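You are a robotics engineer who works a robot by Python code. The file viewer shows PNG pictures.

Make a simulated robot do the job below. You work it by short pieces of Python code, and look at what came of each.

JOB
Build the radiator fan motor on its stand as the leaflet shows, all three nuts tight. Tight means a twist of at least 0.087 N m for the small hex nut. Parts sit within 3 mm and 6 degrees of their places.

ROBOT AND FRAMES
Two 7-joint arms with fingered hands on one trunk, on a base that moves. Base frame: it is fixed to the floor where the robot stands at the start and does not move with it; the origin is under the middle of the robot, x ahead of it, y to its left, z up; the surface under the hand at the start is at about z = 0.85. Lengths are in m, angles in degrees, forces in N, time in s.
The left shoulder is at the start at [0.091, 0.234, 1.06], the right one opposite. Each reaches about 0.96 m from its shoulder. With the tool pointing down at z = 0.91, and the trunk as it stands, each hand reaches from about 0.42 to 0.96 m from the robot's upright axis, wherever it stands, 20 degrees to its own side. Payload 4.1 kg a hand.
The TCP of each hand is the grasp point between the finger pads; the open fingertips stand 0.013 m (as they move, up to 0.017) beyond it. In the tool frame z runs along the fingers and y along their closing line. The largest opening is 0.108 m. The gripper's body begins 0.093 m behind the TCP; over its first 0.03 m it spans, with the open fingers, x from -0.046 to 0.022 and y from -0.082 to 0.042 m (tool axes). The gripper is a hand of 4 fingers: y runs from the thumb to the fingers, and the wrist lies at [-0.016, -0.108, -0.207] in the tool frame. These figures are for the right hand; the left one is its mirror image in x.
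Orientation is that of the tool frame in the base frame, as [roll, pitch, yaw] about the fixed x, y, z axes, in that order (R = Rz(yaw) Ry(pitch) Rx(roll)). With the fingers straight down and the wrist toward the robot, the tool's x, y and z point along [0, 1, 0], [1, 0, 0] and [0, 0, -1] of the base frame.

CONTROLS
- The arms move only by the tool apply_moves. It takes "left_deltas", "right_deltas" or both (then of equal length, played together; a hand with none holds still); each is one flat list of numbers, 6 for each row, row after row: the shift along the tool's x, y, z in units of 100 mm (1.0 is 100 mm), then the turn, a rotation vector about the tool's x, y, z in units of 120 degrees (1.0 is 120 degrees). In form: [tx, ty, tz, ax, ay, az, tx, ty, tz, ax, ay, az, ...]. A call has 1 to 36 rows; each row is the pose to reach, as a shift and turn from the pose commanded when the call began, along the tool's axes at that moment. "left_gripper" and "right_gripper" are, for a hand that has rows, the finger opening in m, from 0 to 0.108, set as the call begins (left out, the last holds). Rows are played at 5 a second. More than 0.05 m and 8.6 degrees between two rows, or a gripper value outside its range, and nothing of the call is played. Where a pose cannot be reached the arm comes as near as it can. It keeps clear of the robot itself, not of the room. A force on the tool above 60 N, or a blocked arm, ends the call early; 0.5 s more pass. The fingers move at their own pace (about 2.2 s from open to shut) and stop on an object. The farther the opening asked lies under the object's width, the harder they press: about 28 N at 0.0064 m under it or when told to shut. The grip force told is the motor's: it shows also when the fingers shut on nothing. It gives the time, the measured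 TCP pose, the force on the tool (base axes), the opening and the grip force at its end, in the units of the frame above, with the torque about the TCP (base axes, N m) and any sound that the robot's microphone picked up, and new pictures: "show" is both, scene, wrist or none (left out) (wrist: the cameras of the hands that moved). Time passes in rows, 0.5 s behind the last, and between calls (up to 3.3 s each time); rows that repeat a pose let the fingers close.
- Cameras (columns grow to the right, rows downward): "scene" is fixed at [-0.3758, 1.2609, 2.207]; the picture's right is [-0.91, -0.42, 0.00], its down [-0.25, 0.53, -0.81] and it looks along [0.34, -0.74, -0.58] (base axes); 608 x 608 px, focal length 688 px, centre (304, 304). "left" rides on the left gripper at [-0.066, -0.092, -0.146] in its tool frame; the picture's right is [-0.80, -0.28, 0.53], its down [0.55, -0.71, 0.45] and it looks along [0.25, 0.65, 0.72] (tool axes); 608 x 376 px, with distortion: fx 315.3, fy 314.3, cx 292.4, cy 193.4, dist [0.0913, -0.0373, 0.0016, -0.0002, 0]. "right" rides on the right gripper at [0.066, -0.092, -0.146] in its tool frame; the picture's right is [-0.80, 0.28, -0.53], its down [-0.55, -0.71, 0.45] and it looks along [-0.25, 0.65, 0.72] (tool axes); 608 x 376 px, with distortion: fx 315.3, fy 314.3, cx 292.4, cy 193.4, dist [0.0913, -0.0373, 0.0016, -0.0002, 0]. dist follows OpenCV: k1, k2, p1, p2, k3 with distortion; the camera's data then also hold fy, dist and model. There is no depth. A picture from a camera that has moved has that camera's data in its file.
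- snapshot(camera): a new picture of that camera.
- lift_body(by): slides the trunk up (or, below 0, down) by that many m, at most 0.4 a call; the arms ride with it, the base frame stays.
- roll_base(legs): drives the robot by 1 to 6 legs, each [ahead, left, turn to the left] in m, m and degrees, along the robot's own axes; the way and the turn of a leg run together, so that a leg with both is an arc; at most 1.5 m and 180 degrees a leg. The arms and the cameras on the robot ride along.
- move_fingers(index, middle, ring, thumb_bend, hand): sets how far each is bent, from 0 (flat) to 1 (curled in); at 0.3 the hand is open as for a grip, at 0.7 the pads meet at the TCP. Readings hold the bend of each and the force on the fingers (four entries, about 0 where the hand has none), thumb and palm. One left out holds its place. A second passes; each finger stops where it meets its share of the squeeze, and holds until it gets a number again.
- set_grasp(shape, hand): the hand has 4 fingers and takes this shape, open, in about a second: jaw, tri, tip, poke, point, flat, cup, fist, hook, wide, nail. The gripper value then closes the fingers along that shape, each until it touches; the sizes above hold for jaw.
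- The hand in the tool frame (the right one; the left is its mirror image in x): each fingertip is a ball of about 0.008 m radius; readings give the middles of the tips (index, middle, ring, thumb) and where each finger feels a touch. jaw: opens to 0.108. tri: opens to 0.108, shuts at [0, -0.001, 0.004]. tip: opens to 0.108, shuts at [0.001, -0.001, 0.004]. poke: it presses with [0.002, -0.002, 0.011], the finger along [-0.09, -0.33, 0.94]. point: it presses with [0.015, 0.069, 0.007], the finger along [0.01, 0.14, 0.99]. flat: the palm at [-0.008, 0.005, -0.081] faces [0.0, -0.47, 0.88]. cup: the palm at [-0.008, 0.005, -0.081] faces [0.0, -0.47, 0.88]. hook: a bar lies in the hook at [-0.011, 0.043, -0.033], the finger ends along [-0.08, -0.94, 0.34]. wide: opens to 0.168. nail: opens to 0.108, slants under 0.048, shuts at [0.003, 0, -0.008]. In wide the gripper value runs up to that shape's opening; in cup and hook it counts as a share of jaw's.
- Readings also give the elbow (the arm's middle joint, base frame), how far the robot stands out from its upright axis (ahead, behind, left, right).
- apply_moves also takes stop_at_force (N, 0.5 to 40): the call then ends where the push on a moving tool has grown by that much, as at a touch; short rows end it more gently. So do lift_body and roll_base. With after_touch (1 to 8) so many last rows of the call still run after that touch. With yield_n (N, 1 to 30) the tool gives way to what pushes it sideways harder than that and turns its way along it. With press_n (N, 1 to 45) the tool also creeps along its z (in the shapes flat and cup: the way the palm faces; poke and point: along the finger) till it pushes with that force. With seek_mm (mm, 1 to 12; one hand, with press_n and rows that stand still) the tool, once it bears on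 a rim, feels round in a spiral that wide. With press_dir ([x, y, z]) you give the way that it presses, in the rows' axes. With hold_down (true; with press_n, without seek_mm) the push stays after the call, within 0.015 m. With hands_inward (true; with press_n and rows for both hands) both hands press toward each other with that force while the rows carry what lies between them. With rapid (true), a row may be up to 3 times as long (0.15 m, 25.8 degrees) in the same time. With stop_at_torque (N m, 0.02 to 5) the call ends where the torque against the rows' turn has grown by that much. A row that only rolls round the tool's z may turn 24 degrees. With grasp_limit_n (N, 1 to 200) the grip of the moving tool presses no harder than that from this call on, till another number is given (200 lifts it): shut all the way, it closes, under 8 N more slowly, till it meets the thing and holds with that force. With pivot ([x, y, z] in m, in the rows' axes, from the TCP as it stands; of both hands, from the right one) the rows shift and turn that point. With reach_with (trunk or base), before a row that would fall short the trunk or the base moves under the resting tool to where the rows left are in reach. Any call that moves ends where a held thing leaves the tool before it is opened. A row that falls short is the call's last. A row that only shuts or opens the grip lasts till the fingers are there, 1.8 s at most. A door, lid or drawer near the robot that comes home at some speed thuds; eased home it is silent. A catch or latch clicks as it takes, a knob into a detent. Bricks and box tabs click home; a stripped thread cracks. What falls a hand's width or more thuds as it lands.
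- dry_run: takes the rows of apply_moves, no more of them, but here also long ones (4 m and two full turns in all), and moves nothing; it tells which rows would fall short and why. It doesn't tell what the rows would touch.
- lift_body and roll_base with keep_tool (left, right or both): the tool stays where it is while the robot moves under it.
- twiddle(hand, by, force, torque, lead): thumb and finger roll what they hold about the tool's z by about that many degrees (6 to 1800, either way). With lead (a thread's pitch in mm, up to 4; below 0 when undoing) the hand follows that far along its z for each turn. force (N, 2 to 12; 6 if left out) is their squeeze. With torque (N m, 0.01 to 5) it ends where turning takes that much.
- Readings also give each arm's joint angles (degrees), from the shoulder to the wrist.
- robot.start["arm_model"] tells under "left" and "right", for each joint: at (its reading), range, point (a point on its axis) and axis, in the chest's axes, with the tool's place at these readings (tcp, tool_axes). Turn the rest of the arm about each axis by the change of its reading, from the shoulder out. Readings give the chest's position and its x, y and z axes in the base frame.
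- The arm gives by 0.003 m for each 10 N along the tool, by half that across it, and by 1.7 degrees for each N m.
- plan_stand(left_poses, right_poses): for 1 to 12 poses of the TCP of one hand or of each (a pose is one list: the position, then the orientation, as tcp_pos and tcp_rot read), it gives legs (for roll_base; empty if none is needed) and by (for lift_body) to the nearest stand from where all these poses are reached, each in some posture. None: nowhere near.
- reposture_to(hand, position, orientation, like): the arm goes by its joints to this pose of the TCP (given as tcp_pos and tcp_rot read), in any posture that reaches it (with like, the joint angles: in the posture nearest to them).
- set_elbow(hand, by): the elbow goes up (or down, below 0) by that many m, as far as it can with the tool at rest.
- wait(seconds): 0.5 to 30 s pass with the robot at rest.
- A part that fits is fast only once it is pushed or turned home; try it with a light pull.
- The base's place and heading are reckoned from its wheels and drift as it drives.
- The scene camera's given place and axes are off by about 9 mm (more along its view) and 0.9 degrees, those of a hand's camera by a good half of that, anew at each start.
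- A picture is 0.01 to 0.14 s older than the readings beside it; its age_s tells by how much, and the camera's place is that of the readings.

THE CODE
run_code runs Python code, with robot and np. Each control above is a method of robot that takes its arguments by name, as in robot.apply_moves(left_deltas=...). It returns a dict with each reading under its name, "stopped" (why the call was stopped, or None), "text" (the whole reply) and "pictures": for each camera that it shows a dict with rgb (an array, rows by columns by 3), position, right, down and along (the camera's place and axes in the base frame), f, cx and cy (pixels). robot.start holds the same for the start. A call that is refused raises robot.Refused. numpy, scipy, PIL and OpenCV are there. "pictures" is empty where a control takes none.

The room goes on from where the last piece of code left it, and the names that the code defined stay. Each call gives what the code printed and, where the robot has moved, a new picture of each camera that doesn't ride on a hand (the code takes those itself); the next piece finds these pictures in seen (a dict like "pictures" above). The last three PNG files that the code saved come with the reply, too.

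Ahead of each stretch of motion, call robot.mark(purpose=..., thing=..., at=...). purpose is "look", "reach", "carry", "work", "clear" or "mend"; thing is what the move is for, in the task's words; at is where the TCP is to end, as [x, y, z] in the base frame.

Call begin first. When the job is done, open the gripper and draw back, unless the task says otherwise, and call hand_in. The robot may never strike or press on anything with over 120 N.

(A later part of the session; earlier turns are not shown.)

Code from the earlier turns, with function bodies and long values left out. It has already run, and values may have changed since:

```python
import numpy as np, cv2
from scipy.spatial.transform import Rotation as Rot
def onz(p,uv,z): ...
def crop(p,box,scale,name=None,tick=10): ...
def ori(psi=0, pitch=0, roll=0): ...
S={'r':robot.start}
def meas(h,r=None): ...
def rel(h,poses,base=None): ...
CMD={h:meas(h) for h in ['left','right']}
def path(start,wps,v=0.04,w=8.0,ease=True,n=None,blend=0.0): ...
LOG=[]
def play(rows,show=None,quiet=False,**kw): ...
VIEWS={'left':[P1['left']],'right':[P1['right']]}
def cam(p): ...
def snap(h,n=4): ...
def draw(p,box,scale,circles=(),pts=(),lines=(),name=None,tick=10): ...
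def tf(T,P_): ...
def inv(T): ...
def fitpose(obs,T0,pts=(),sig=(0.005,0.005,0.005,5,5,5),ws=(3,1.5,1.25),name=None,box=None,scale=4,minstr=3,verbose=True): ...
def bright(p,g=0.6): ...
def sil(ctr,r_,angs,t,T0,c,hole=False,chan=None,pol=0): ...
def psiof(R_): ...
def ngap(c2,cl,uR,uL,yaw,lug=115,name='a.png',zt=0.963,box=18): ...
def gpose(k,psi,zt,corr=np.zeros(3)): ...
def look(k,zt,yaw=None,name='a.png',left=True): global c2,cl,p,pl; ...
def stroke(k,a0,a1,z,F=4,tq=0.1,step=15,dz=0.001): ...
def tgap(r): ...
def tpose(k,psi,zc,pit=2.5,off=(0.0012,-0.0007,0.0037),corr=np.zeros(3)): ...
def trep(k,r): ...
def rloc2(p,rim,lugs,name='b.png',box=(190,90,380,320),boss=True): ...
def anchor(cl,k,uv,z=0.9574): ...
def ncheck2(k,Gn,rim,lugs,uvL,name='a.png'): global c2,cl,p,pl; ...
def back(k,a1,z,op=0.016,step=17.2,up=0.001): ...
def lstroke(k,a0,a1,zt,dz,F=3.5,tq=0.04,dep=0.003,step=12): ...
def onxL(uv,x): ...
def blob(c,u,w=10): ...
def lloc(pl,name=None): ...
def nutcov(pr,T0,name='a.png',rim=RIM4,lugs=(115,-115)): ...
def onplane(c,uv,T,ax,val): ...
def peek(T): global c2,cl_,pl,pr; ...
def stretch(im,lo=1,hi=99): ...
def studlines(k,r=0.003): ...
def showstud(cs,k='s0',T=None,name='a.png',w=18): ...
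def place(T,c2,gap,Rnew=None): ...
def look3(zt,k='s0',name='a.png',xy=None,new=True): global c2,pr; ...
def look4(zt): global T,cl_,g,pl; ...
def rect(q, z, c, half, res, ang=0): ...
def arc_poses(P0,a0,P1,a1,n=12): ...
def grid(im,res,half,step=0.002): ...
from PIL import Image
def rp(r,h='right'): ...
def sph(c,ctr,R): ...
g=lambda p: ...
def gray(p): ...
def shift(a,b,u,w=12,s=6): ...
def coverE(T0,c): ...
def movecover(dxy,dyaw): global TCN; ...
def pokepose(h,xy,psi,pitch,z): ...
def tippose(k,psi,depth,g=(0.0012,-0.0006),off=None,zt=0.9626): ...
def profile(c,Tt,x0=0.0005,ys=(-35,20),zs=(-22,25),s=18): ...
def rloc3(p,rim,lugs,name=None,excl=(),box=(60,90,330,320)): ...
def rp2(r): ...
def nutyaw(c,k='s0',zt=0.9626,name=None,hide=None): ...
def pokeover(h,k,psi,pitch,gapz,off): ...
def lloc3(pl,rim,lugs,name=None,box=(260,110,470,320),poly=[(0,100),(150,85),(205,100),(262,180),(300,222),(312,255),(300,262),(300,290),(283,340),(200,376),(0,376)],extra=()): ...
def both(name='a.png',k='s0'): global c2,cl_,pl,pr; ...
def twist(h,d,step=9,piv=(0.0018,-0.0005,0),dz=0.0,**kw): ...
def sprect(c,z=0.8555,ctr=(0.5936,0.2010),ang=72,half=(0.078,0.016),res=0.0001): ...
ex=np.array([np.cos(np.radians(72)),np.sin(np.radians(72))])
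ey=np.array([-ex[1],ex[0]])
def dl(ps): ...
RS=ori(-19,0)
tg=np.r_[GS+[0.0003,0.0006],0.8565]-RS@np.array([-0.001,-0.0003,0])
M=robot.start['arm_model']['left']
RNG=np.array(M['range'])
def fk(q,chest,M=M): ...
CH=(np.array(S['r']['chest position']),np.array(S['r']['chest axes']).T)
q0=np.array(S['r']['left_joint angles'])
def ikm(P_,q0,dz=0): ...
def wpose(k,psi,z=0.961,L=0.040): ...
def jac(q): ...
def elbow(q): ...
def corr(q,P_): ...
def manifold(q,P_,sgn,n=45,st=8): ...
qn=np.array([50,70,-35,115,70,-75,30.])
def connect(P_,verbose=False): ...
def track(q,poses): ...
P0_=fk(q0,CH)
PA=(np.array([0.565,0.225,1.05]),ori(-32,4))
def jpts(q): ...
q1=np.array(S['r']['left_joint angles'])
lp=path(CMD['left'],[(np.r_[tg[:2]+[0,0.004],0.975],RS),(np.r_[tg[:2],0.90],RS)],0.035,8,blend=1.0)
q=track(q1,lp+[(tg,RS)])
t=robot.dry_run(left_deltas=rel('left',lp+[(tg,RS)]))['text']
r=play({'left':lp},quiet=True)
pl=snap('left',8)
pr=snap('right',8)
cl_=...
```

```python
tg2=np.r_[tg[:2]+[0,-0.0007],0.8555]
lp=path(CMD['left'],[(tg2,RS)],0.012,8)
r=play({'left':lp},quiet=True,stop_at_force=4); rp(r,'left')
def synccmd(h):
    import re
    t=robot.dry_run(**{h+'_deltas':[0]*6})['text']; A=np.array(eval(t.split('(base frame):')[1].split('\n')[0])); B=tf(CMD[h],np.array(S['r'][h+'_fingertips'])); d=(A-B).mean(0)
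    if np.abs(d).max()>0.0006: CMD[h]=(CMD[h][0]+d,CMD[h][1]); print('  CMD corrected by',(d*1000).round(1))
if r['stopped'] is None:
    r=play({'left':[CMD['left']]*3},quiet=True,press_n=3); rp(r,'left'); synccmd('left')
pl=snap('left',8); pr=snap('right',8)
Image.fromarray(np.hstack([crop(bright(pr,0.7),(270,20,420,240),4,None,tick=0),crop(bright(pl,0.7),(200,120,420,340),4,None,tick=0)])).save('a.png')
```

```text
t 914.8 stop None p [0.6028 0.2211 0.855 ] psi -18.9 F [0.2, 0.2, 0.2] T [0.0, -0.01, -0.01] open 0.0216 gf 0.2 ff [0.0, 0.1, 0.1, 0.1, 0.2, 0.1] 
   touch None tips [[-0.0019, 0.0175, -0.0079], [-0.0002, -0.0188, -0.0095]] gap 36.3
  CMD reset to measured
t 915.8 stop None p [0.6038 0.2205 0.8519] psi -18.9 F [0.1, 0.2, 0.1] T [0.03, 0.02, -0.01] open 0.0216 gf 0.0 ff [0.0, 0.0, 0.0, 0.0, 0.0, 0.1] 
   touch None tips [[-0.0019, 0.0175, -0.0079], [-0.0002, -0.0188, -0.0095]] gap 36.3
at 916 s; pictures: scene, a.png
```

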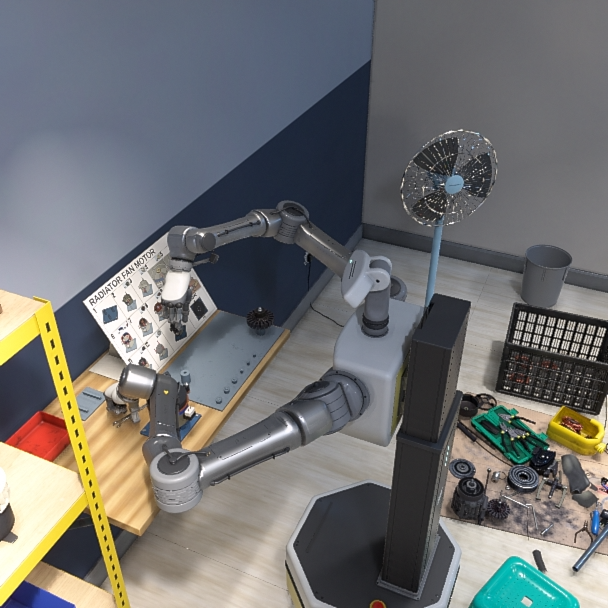

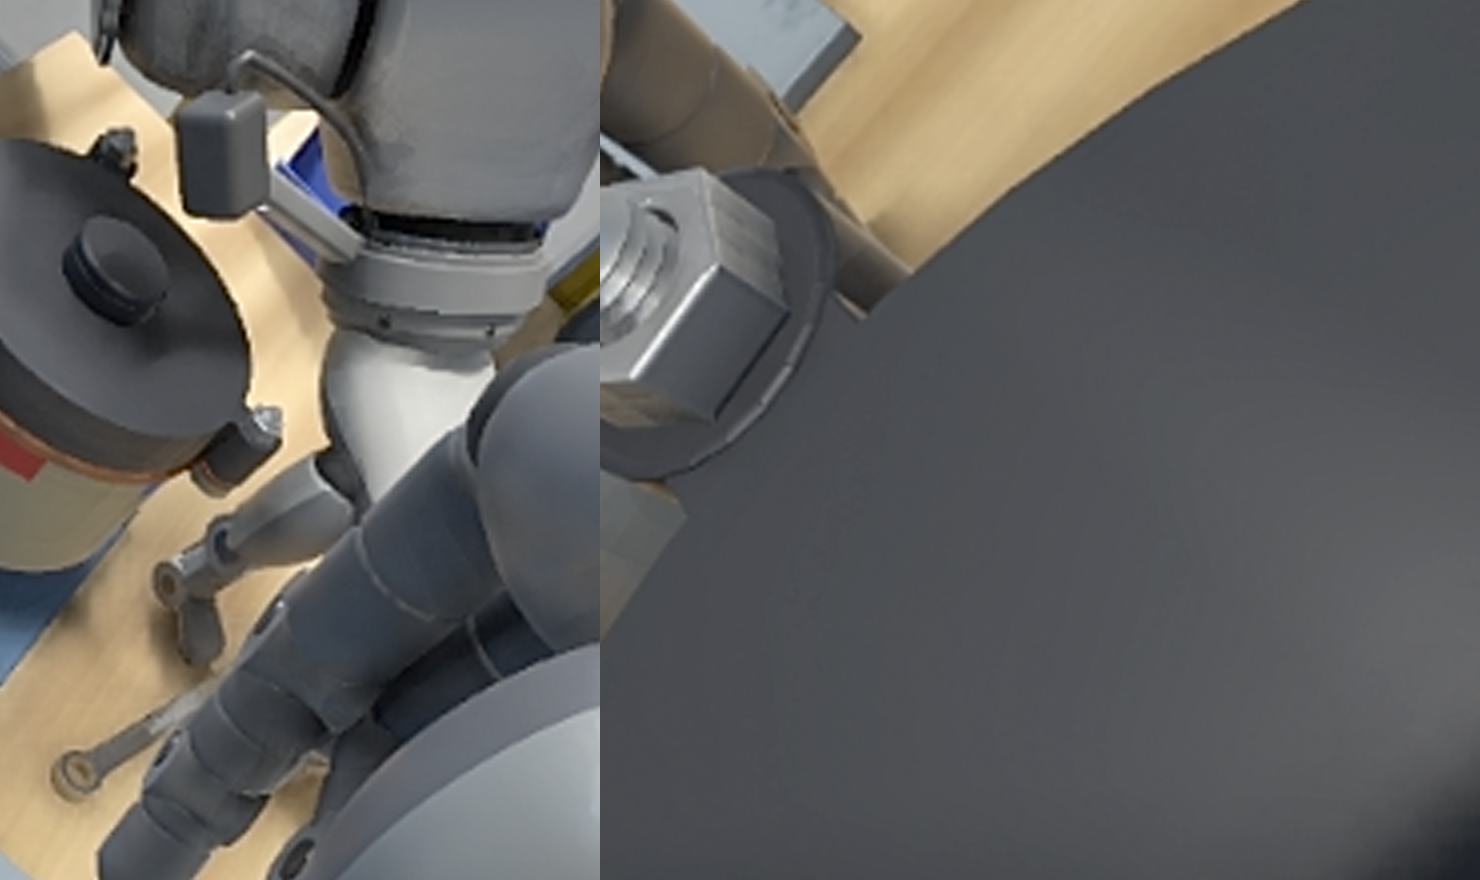

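```python
r=play({'left':[CMD['left']]*3},quiet=True,press_n=3); rp(r,'left'); synccmd('left')
if r['left_force'][2]>1.2 or max(r['left_finger forces'])>1:
    r=play({'left':[CMD['left']]*4},quiet=True,press_n=3,left_gripper=0.0,grasp_limit_n=14); rp(r,'left'); synccmd('left')
pr=snap('right',8)
Image.fromarray(crop(bright(pr,0.7),(270,130,370,240),8,None,tick=0)).save('a.png')
```

```text
CMD reset to measured
t 916.6 stop None p [0.6046 0.2213 0.8506] psi -18.9 F [1.2, -1.2, 2.7] T [-0.05, -0.07, -0.02] open 0.0219 gf 0.1 ff [3.0, 0.0, 0.0, 0.0, 0.0, 0.0] 
   touch [[-0.0054, 0.0152, 0.0002], None, None, None] tips [[-0.0019, 0.0175, -0.0079], [-0.0002, -0.0188, -0.0095]] gap 36.3
  CMD corrected by [-0.6 -0.6 -1.6]
  CMD reset to measured
t 917.9 stop None p [0.6041 0.2213 0.8505] psi -18.9 F [0.6, 0.0, 1.7] T [-0.01, 0.01, 0.02] open 0.0075 gf 4.7 ff [5.6, 0.0, 0.0, 0.1, 4.6, 0.0] 
   touch [[-0.0022, 0.0066, -0.0018], None, None, [0.0014, -0.0054, -0.0021]] tips [[-0.0039, 0.0105, -0.0076], [-0.0013, -0.0109, -0.0088]] gap 21.4
at 918 s; pictures: scene, a.png
```

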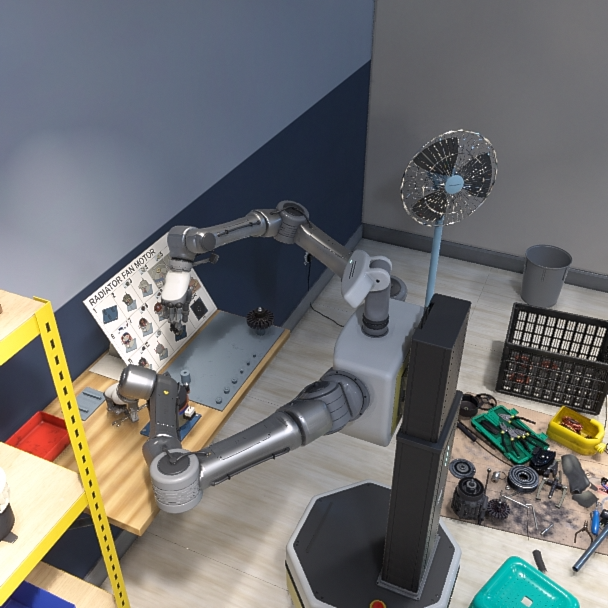

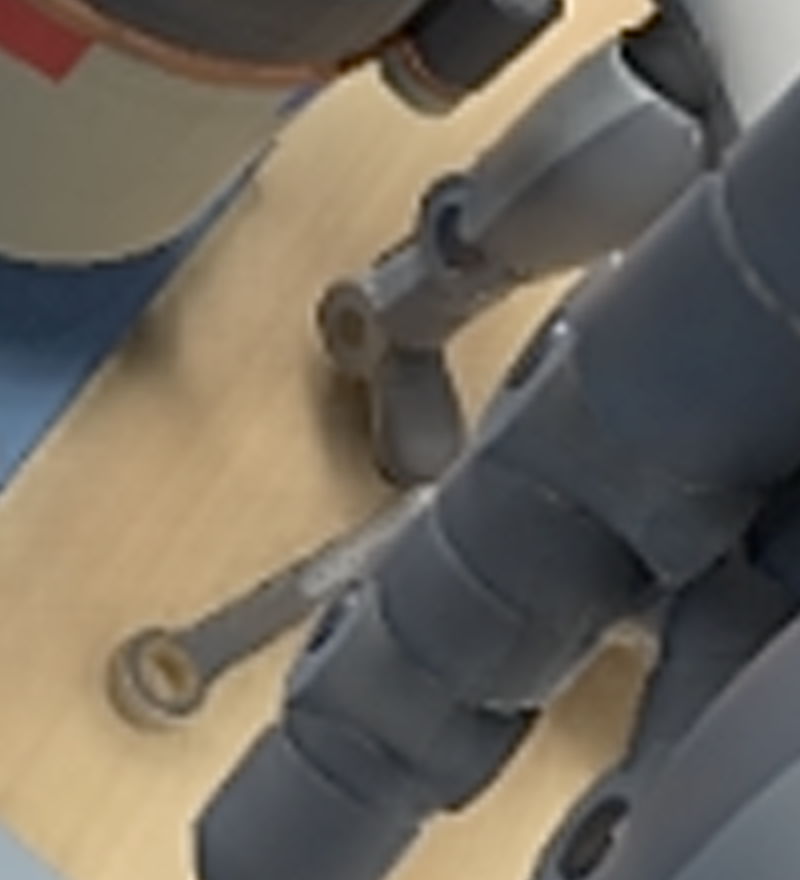

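```python
SPPICK=meas('left'); p0,R_=CMD['left']; R_=RS
robot.mark(purpose='carry',thing='spanner',at=[0.574,0.178,0.961])
r=play({'left':[(p0+[0,0,d],R_) for d in (0,0.003,0.008,0.016)]},quiet=True); rp(r,'left')
pr=snap('right',8)
Image.fromarray(crop(bright(pr,0.7),(270,130,370,240),8,None,tick=0)).save('a.png')
```

```text
t 919.2 stop None p [0.6029 0.2206 0.8649] psi -18.9 F [0.0, 0.1, -0.1] T [0.01, 0.03, -0.03] open 0.0044 gf 5.6 ff [8.4, 0.0, 0.0, 0.0, 8.5, 0.0] 
   touch [[0.0005, 0.0055, -0.001], None, None, [0.0008, -0.0052, -0.0021]] tips [[-0.0029, 0.01, -0.0081], [-0.0028, -0.0105, -0.0087]] gap 20.5
at 919 s; pictures: scene, a.png
```

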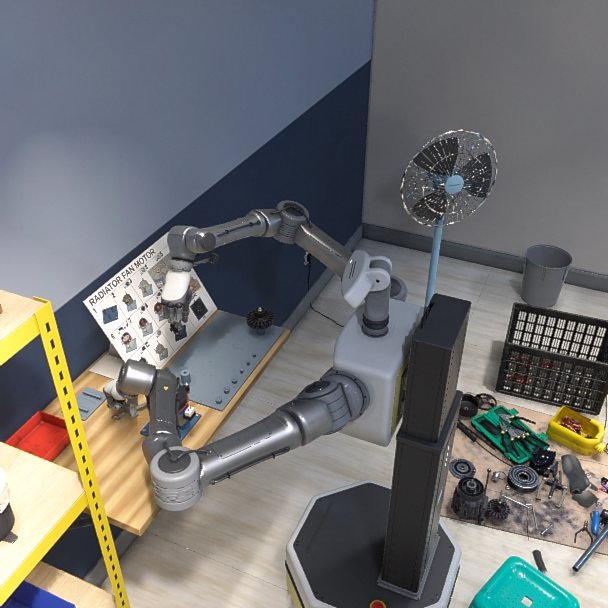

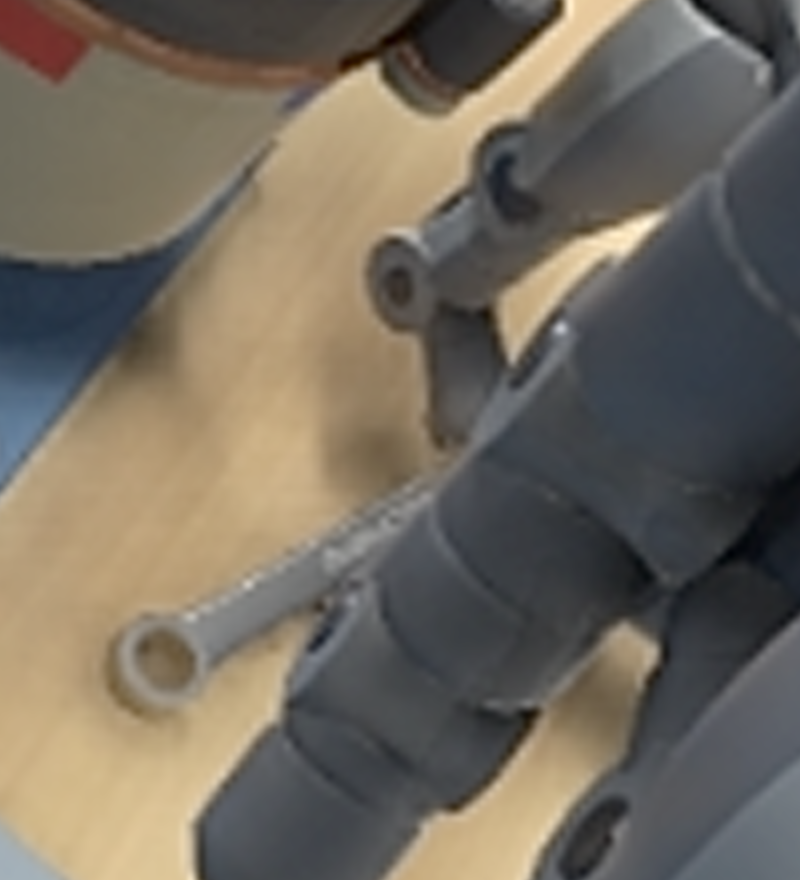

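```python
ax=np.r_[np.cos(np.radians(71)),np.sin(np.radians(71)),0]
p0=np.r_[SPPICK[0][:2],0]; pa=p0+ax*0.022
robot.mark(purpose='mend',thing='spanner',at=[float(p0[0]),float(p0[1]),0.8505])
rows=[(p0+ax*0.022*a+[0,0,z],RS) for a,z in ((0.3,0.8625),(0.65,0.858),(0.9,0.854),(1,0.8515))]
r=play({'left':rows},quiet=True); rp(r,'left'); pA=meas('left')[0]
pr=snap('right',8); im1=crop(bright(pr,0.7),(270,130,370,240),7,None,tick=0)
print('moved along',((pA-SPPICK[0])@ax*1000).round(1))
Image.fromarray(im1).save('a.png')
```

```text
t 920.5 stop None p [0.61   0.2416 0.8505] psi -18.9 F [-0.1, 0.5, 1.4] T [-0.05, 0.0, -0.03] open 0.0041 gf 4.8 ff [12.6, 0.1, 0.1, 0.0, 11.7, 0.1] 
   touch [[0.0, 0.0065, -0.0028], None, None, [0.0012, -0.0047, -0.0017]] tips [[-0.0029, 0.01, -0.0081], [-0.002, -0.0112, -0.0084]] gap 21.2
moved along 21.1
at 921 s; pictures: scene, a.png
```

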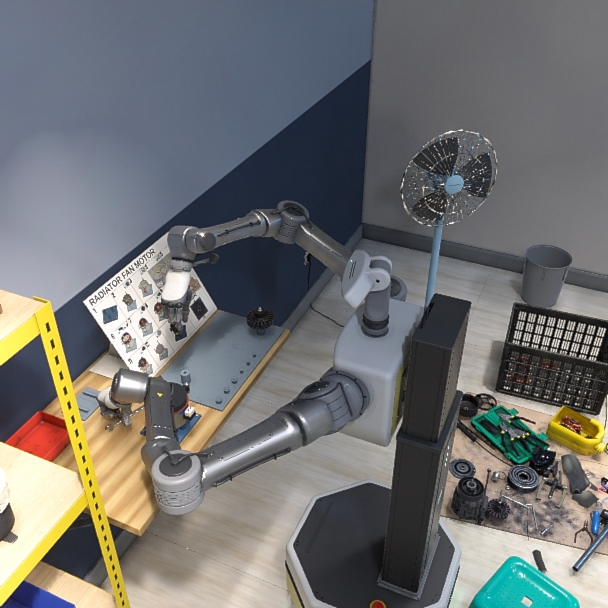

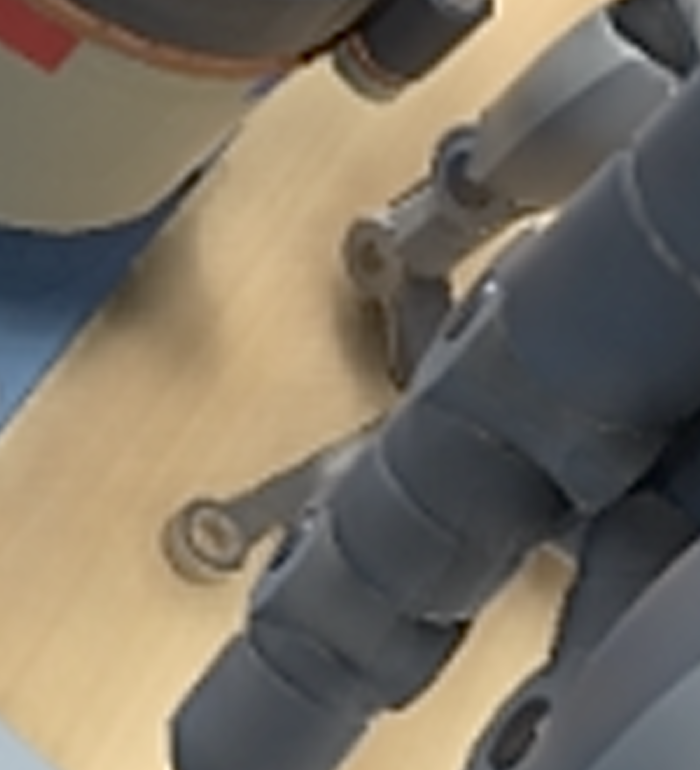

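```python
cr=cam(pr); A_=np.ravel(onz(cr,np.array([290.4,214.0]),0.857)); B_=np.ravel(onz(cr,np.array([300.4,206.4]),0.857)); print(A_,B_,((B_-A_)@ax*1000).round(1),(np.cross(ax,B_-A_)[2]*1000).round(1))
sh=(B_-A_)@ax
# balance point: s=+1 mm of the first lie, plus the drag; nails bear 0.6 mm to +x of the TCP
ctr=np.r_[np.array([0.5936,0.2010])+0.001*ex-0.0020*ey,0]+ax*(sh+0.0211)/2
pb=ctr-ax*0.0006-[-0.0003,0.0002,0]; print(pb)
p0=CMD['left'][0]; e=meas('left')[0]-p0; print(e)
rows=[(p0,RS),(p0+[0,0,0.001],RS)]+[(np.r_[(p0+(pb-p0)*a)[:2],z],RS) for a,z in ((0.3,0.8535),(0.75,0.8535),(1,0.8525))]
r=play({'left':rows},quiet=True,left_gripper=0.021); rp(r,'left'); print('along error',((meas('left')[0]-pb)@ax*1000).round(1))
pr=snap('right',8); Image.fromarray(crop(bright(pr,0.7),(270,130,370,240),7,None,tick=0)).save('a.png')
```

```text
[0.57575142 0.14138146 0.857     ] [0.5815465 0.1630415 0.857    ] 22.4 1.6
[0.60299147 0.22111498 0.        ]
[-0.0012625  -0.00050141 -0.001     ]
t 922.7 stop None p [0.6036 0.2209 0.8513] psi -18.9 F [0.8, -0.5, 1.3] T [0.02, -0.01, 0.01] open 0.0211 gf 0.0 ff [0.9, 0.0, 0.0, 0.0, 0.0, 0.0] 
   touch [[-0.0045, 0.015, 0.0028], None, None, None] tips [[-0.0019, 0.0189, -0.0069], [0.0005, -0.0184, -0.0081]] gap 37.3
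along error -0.0
at 923 s; pictures: scene, a.png
```

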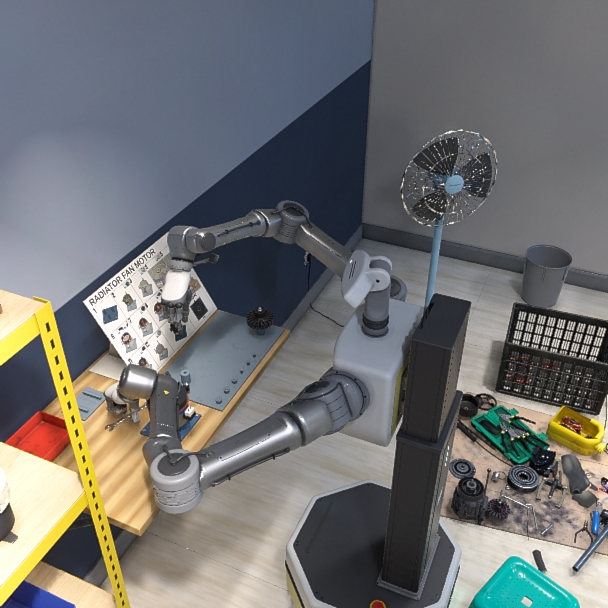

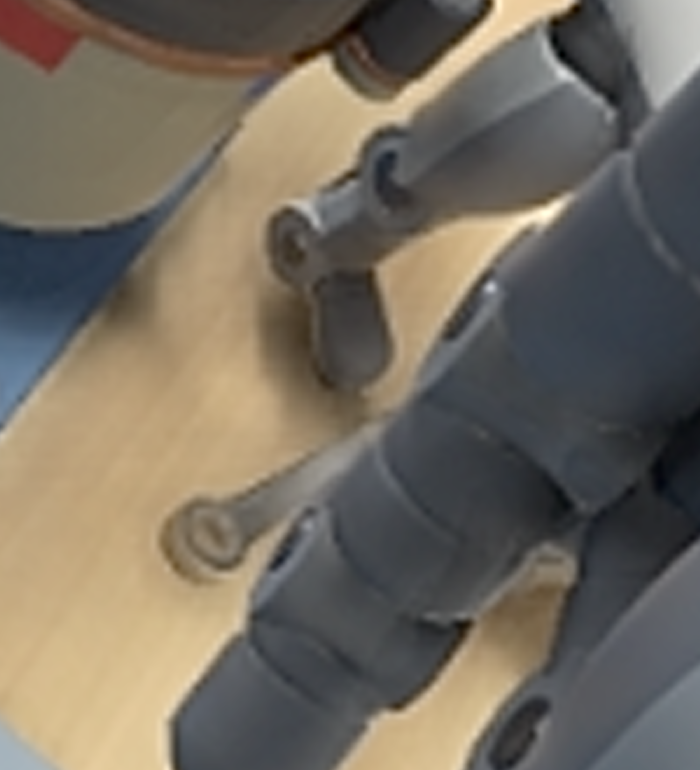

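```python
robot.mark(purpose='reach',thing='spanner',at=[float(v) for v in meas('left')[0]])
r=play({'left':[CMD['left']]*8},quiet=True,press_n=2.5,left_gripper=0.0,grasp_limit_n=20); rp(r,'left'); synccmd('left')
SPPICK2=meas('left'); p0=CMD['left'][0]
robot.mark(purpose='carry',thing='spanner',at=[0.592,0.166,0.961])
r=play({'left':[(p0+[0,0,d],RS) for d in (0.003,0.008,0.013,0.017)]},quiet=True); rp(r,'left')
pr=snap('right',8); Image.fromarray(crop(bright(pr,0.7),(270,130,370,240),7,None,tick=0)).save('a.png')
```

```text
CMD reset to measured
t 925.3 stop None p [0.6035 0.2206 0.8514] psi -18.9 F [0.6, -1.0, 1.8] T [0.03, 0.0, -0.02] open 0.0032 gf 4.7 ff [11.0, 0.1, 0.1, 0.1, 6.1, 0.0] 
   touch [[-0.0005, 0.0048, -0.0008], None, None, [0.003, -0.0055, -0.0015]] tips [[-0.0028, 0.0086, -0.0067], [-0.0019, -0.0122, -0.009]] gap 20.8
  CMD corrected by [-0.5  0.4 -1.4]
t 926.6 stop None p [0.6029 0.2198 0.8669] psi -19.3 F [0.0, -0.4, -0.8] T [0.01, 0.01, 0.02] open 0.0005 gf 7.2 ff [11.3, 0.0, 0.1, 0.0, 7.2, 0.1] 
   touch [[-0.0013, 0.0046, -0.0004], None, None, [-0.0017, -0.0048, -0.0006]] tips [[-0.0037, 0.0089, -0.0057], [-0.002, -0.0098, -0.0093]] gap 18.7
at 927 s; pictures: scene, a.png
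```

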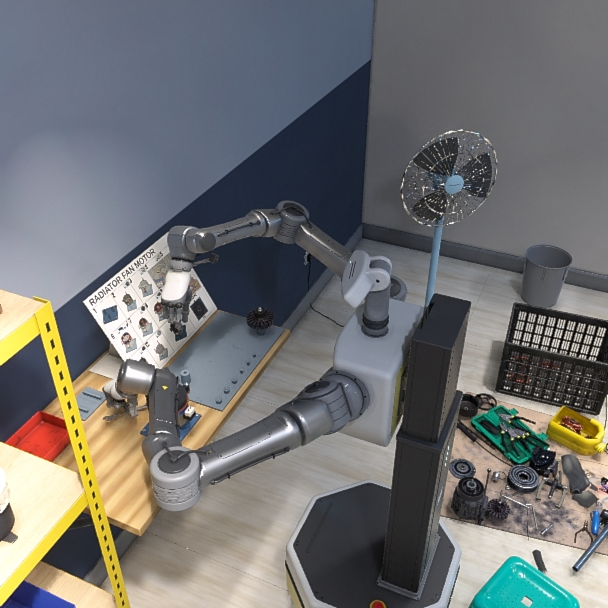

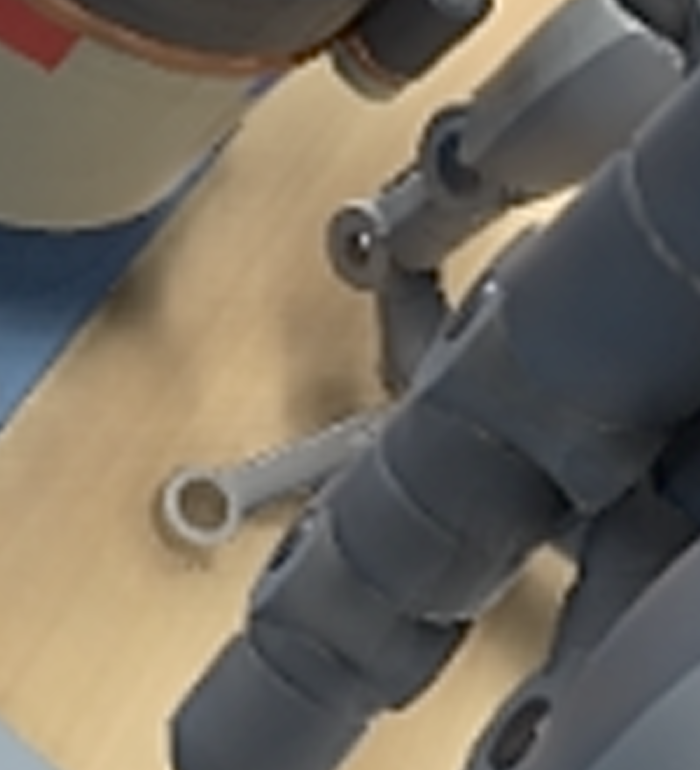

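```python
pr=snap('right',24); cr=cam(bright(pr,0.7)); Tl=meas('left')
def ringpos(c,uv,G,L):
    p0=np.array(c['position']); d=np.ravel(onz(c,np.array(uv,float),0.85))-p0; d/=np.linalg.norm(d); b=(G-p0)@d; disc=b*b-((G-p0)@(G-p0)-L*L)
    return p0+d*(b-np.sqrt(disc))
T0_=SPPICK2; G0_=tf(T0_,np.array([0,0,-0.003]))[0]; L_=np.linalg.norm(B_-G0_); print(L_,(tf(inv(T0_),B_)[0]*1000).round(1))
X_=ringpos(cr,(298.6,202.1),tf(Tl,np.array([0,0,-0.003]))[0],L_); print(X_,(tf(inv(Tl),X_)[0]*1000).round(1))
Image.fromarray(crop(cr,(285,170,345,220),20,None,tick=5)).save('a.png')
ps=robot.snapshot(camera='scene')['pictures']['scene']; Image.fromarray(ps['rgb'][380:450,85:165]).resize((960,840),Image.BICUBIC).save('b.png')
```

```text
0.061657903142546766 [-61.6  -2.1  -5.6]
[0.5762535  0.16542356 0.85831731] [-60.1  -7.2   8.7]
at 927 s; pictures: a.png, b.png
```

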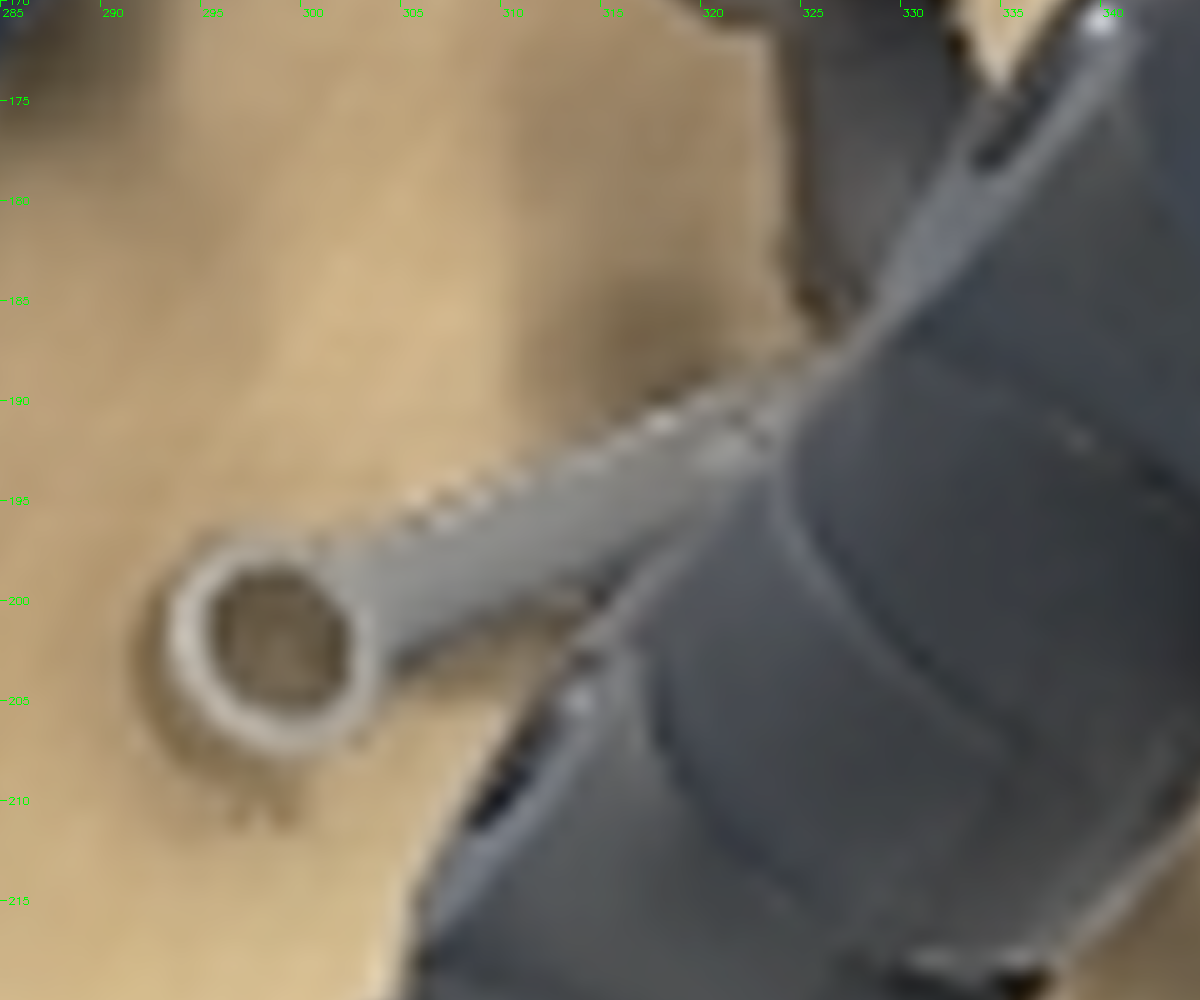

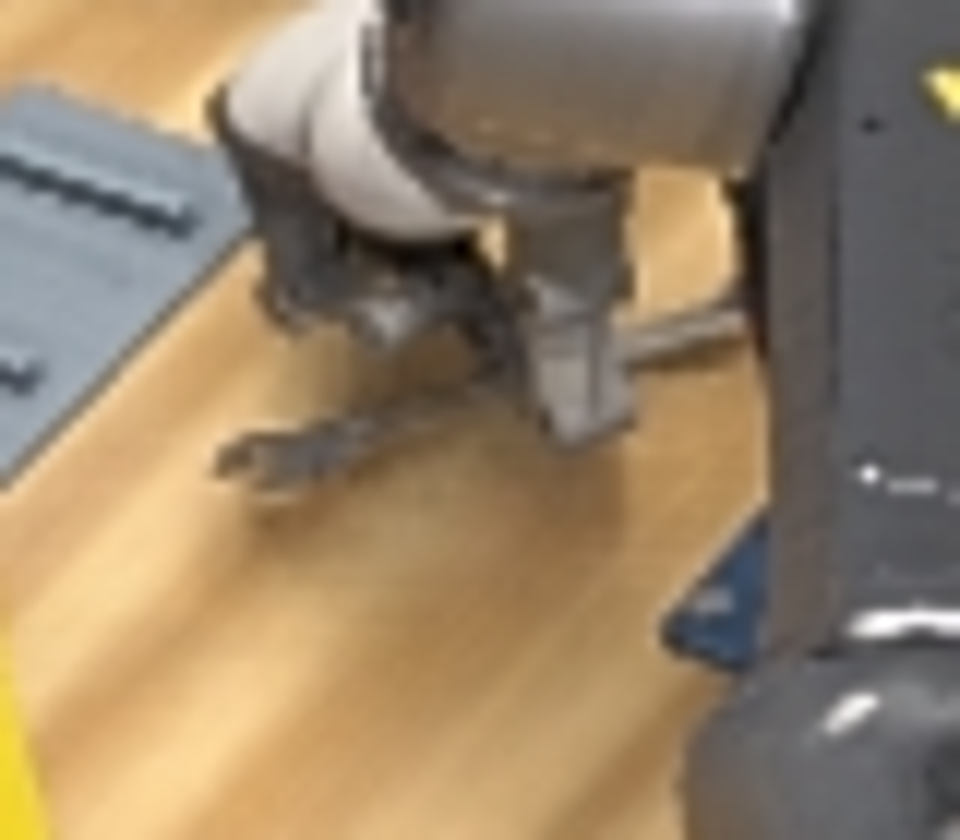

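```python
p0=CMD['left'][0]
r=play({'left':[(p0+[0,0,d],RS) for d in (0.004,0.010,0.015)]},quiet=True); rp(r,'left')
pr=snap('right',24); cr=cam(bright(pr,0.7)); Tl=meas('left'); pl=snap('left',8)
Image.fromarray(np.hstack([crop(cr,(285,160,345,220),14,None,tick=5),crop(bright(pl,0.7),(260,120,470,330),4,None,tick=20)])).save('a.png')
```

```text
t 927.7 stop None p [0.6036 0.2206 0.883 ] psi -19.3 F [0.5, -0.5, -0.5] T [0.01, 0.0, 0.03] open 0.0005 gf 7.6 ff [9.7, 0.0, 0.0, 0.1, 5.0, 0.1] 
   touch [[-0.0007, 0.0047, -0.0001], None, None, [-0.0011, -0.0054, -0.0009]] tips [[-0.0025, 0.0083, -0.0079], [-0.0023, -0.0098, -0.008]] gap 18.1
at 928 s; pictures: scene, a.png
```

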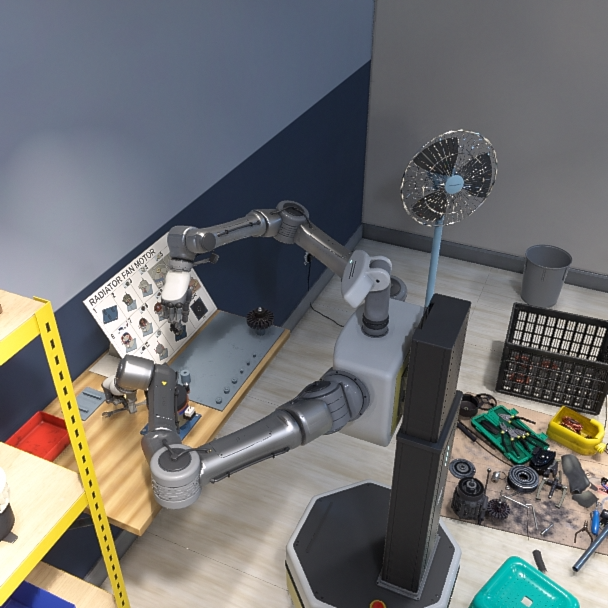

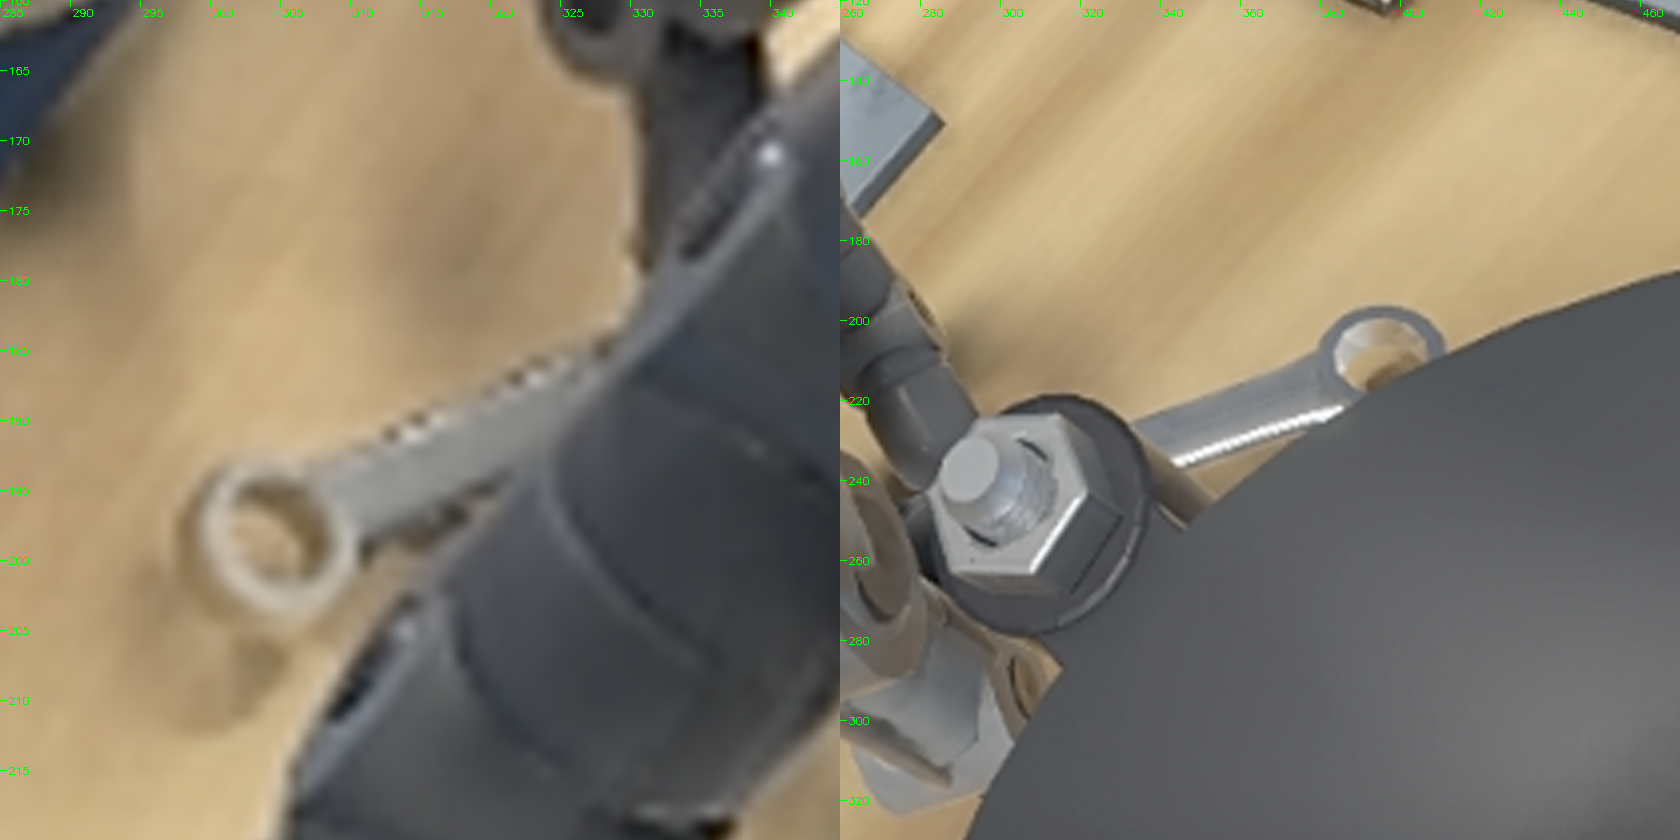

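```python
plA=pl
def lean(R_,deg): return R_@Rot.from_euler('y',deg,degrees=True).as_matrix()
Rl=lean(RS,-14); print('ring dir',Rl@np.array([-np.cos(np.radians(14)),0,np.sin(np.radians(14))]))
p0=CMD['left'][0]
lp=path(CMD['left'],[(p0+[0.004,0,0.04],Rl)],0.010,4)
r=play({'left':lp},quiet=True); rp(r,'left')
pr=snap('right',24); pl=snap('left',16)
Image.fromarray(np.hstack([crop(bright(pr,0.7),(290,110,380,210),8,None,tick=10),crop(bright(pl,0.7),(260,120,460,320),4,None,tick=20)])).save('a.png')
```

```text
ring dir [-3.25568154e-01 -9.45518576e-01 -2.02531638e-17]
t 929.4 stop None p [0.6071 0.2207 0.9211] psi -19.2 F [0.4, 0.3, -0.7] T [-0.01, 0.01, -0.01] open 0.0015 gf 4.8 ff [11.6, 0.0, 0.1, 0.0, 7.0, 0.0] 
   touch [[-0.0002, 0.0045, -0.0005], None, None, [0.0023, -0.0051, -0.0008]] tips [[-0.0025, 0.0083, -0.0079], [-0.0021, -0.0109, -0.0089]] gap 19.2
at 929 s; pictures: scene, a.png
```

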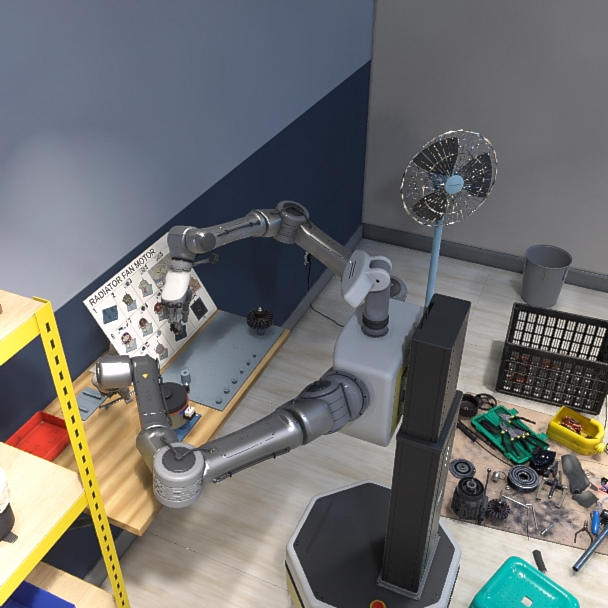

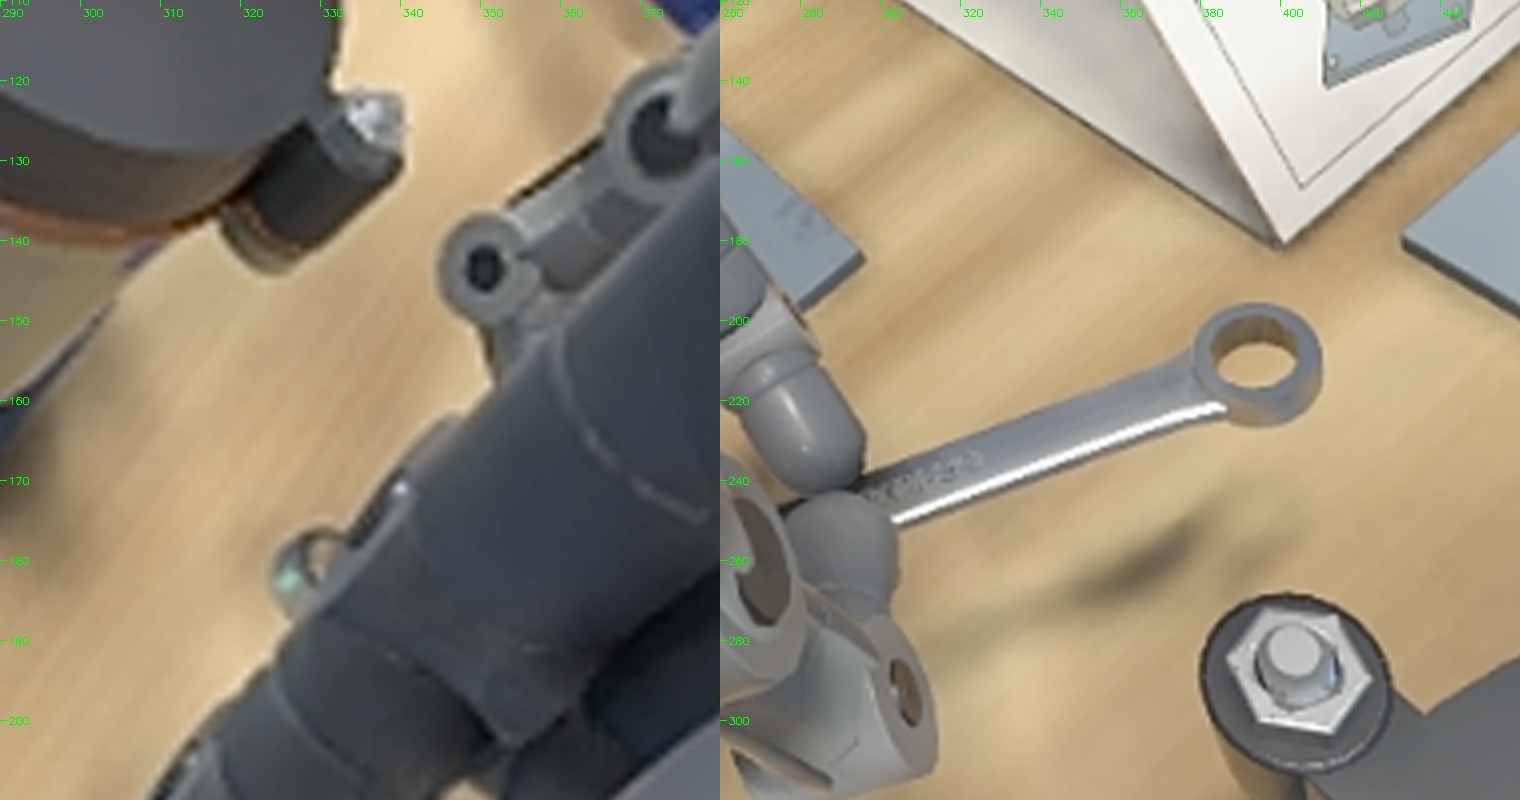

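```python
SP=dict(sr=-0.0612,Ro=0.00785,hr=0.00315,w=0.00485,th=0.0014)
def spE(T0,c,s0=-0.052,s1=-0.014):
    E=[sil((SP['sr'],0,SP['hr']-0.0002),SP['Ro'],np.r_[50:311:8],2*SP['hr']-0.0004,T0,c)]
    o=tf(inv(T0),c['position'])[0]; s=np.arange(s0,s1,0.002); v=np.array([o[1],o[2]]); v/=np.linalg.norm(v); n=np.array([v[1],-v[0]])
    if n[0]<0: n=-n
    for sg in (1,-1):
        m=n*sg; q=np.array([np.sign(m[0])*(SP['w']-SP['th']),0])+SP['th']*m
        E.append(dict(P=np.c_[s,0*s+q[0],0*s+q[1]],T=np.tile([1e-4,0,0],(len(s),1)),O=np.tile([0,m[0]*1e-4,m[1]*1e-4],(len(s),1)),pol=0,chan=None))
    return E
a_=np.radians(np.r_[0:361:15])
def spwire(T):
    L_=[np.c_[SP['sr']+r*np.cos(a_),r*np.sin(a_),0*a_+z] for r,z in ((SP['Ro'],SP['hr']),(0.0056,SP['hr']),(SP['Ro'],-SP['hr']))]
    L_+=[np.array([[-0.054,y,0],[0.045,y,0]]) for y in (SP['w'],-SP['w'])]
    if 'JAW' in globals(): L_+=[np.c_[JAW,np.full(len(JAW),z)] for z in (0.0021,)]
    return [tf(T,q) for q in L_]
def spfit(c,G0,name=None,sig=(0.002,0.0004,0.0005,8,6,6),extra=(),ws=(5,3,2,1.5),**k):
    ct=dict(c); Ti=inv(c['T']); ct['position']=tf(Ti,c['position'])[0]
    for kk in ('right','down','along'): ct[kk]=Ti[1]@np.array(c[kk])
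    G=G0
    for it in range(2): G=fitpose([(ct,spE(G,ct,**k))],(np.r_[G[0][0],-0.0003,-0.0006],G[1]),sig=sig,ws=ws if it==0 else (2,1.5),minstr=4,verbose=(it==1))
    if name: Image.fromarray(draw(ct,(250,170,430,290),8,lines=spwire(G),tick=20)).save(name)
    e=G[1][:,0]; print('  in tool: origin',(G[0]*1000).round(1),'yaw %.1f pitch %.1f roll %.1f'%(np.degrees(np.arctan2(e[1],e[0])),np.degrees(np.arcsin(-e[2])),np.degrees(np.arcsin(G[1][2,1]))))
    return G
cl_=cam(bright(pl,0.7))
ringc=ringpos(cl_,(394,207.3),tf(cl_['T'],np.array([0,-0.0003,-0.0006]))[0],0.0615); d=tf(inv(cl_['T']),ringc)[0]; print(d)
xs=-(d-[0,0,-0.003]-np.array([0,-0.0003,-0.0006])); xs=-(d+[0,0,0.003]-np.array([0,-0.0003,-0.0006])); xs/=np.linalg.norm(xs); ys=np.cross([0,0,-1.],xs); ys/=np.linalg.norm(ys)
G0=(np.array([0,-0.0003,-0.0006]),np.c_[xs,ys,np.cross(xs,ys)])
GSP=spfit(cl_,G0,name='a.png')
# top views of the jaw in the spanner's own frame
ims=[]
for h,i in (('left',44),('left',7),('left',3),('right',223)):
    c=cam(bright(VIEWS[h][i],0.8)); im=np.clip(rect(c,0.8548,np.array([0.5936,0.2010])+0.060*ex-0.002*ey,(0.016,0.016),0.00005,71),0,255).astype(np.uint8).copy()
    for x in range(0,641,100):
        for y in range(20,641,100): cv2.drawMarker(im,(x+20,y),(0,255,0),cv2.MARKER_CROSS,7,1)
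    ims.append(im)
Image.fromarray(np.vstack([np.hstack(ims[:2]),np.hstack(ims[2:])])).save('b.png')
```

```text
[-0.06042635 -0.01171274 -0.00140973]
pose [ 0.0011 -0.0007 -0.0002] yaw 9.41 zaxis [-8.19 23.56] n 29 med px 0.18 sd [0.1  0.26 0.43] [1.88 1.78 1.34]
  in tool: origin [ 1.1 -0.7 -0.2] yaw 9.4 pitch 4.7 roll -25.3
at 929 s; pictures: a.png, b.png
```

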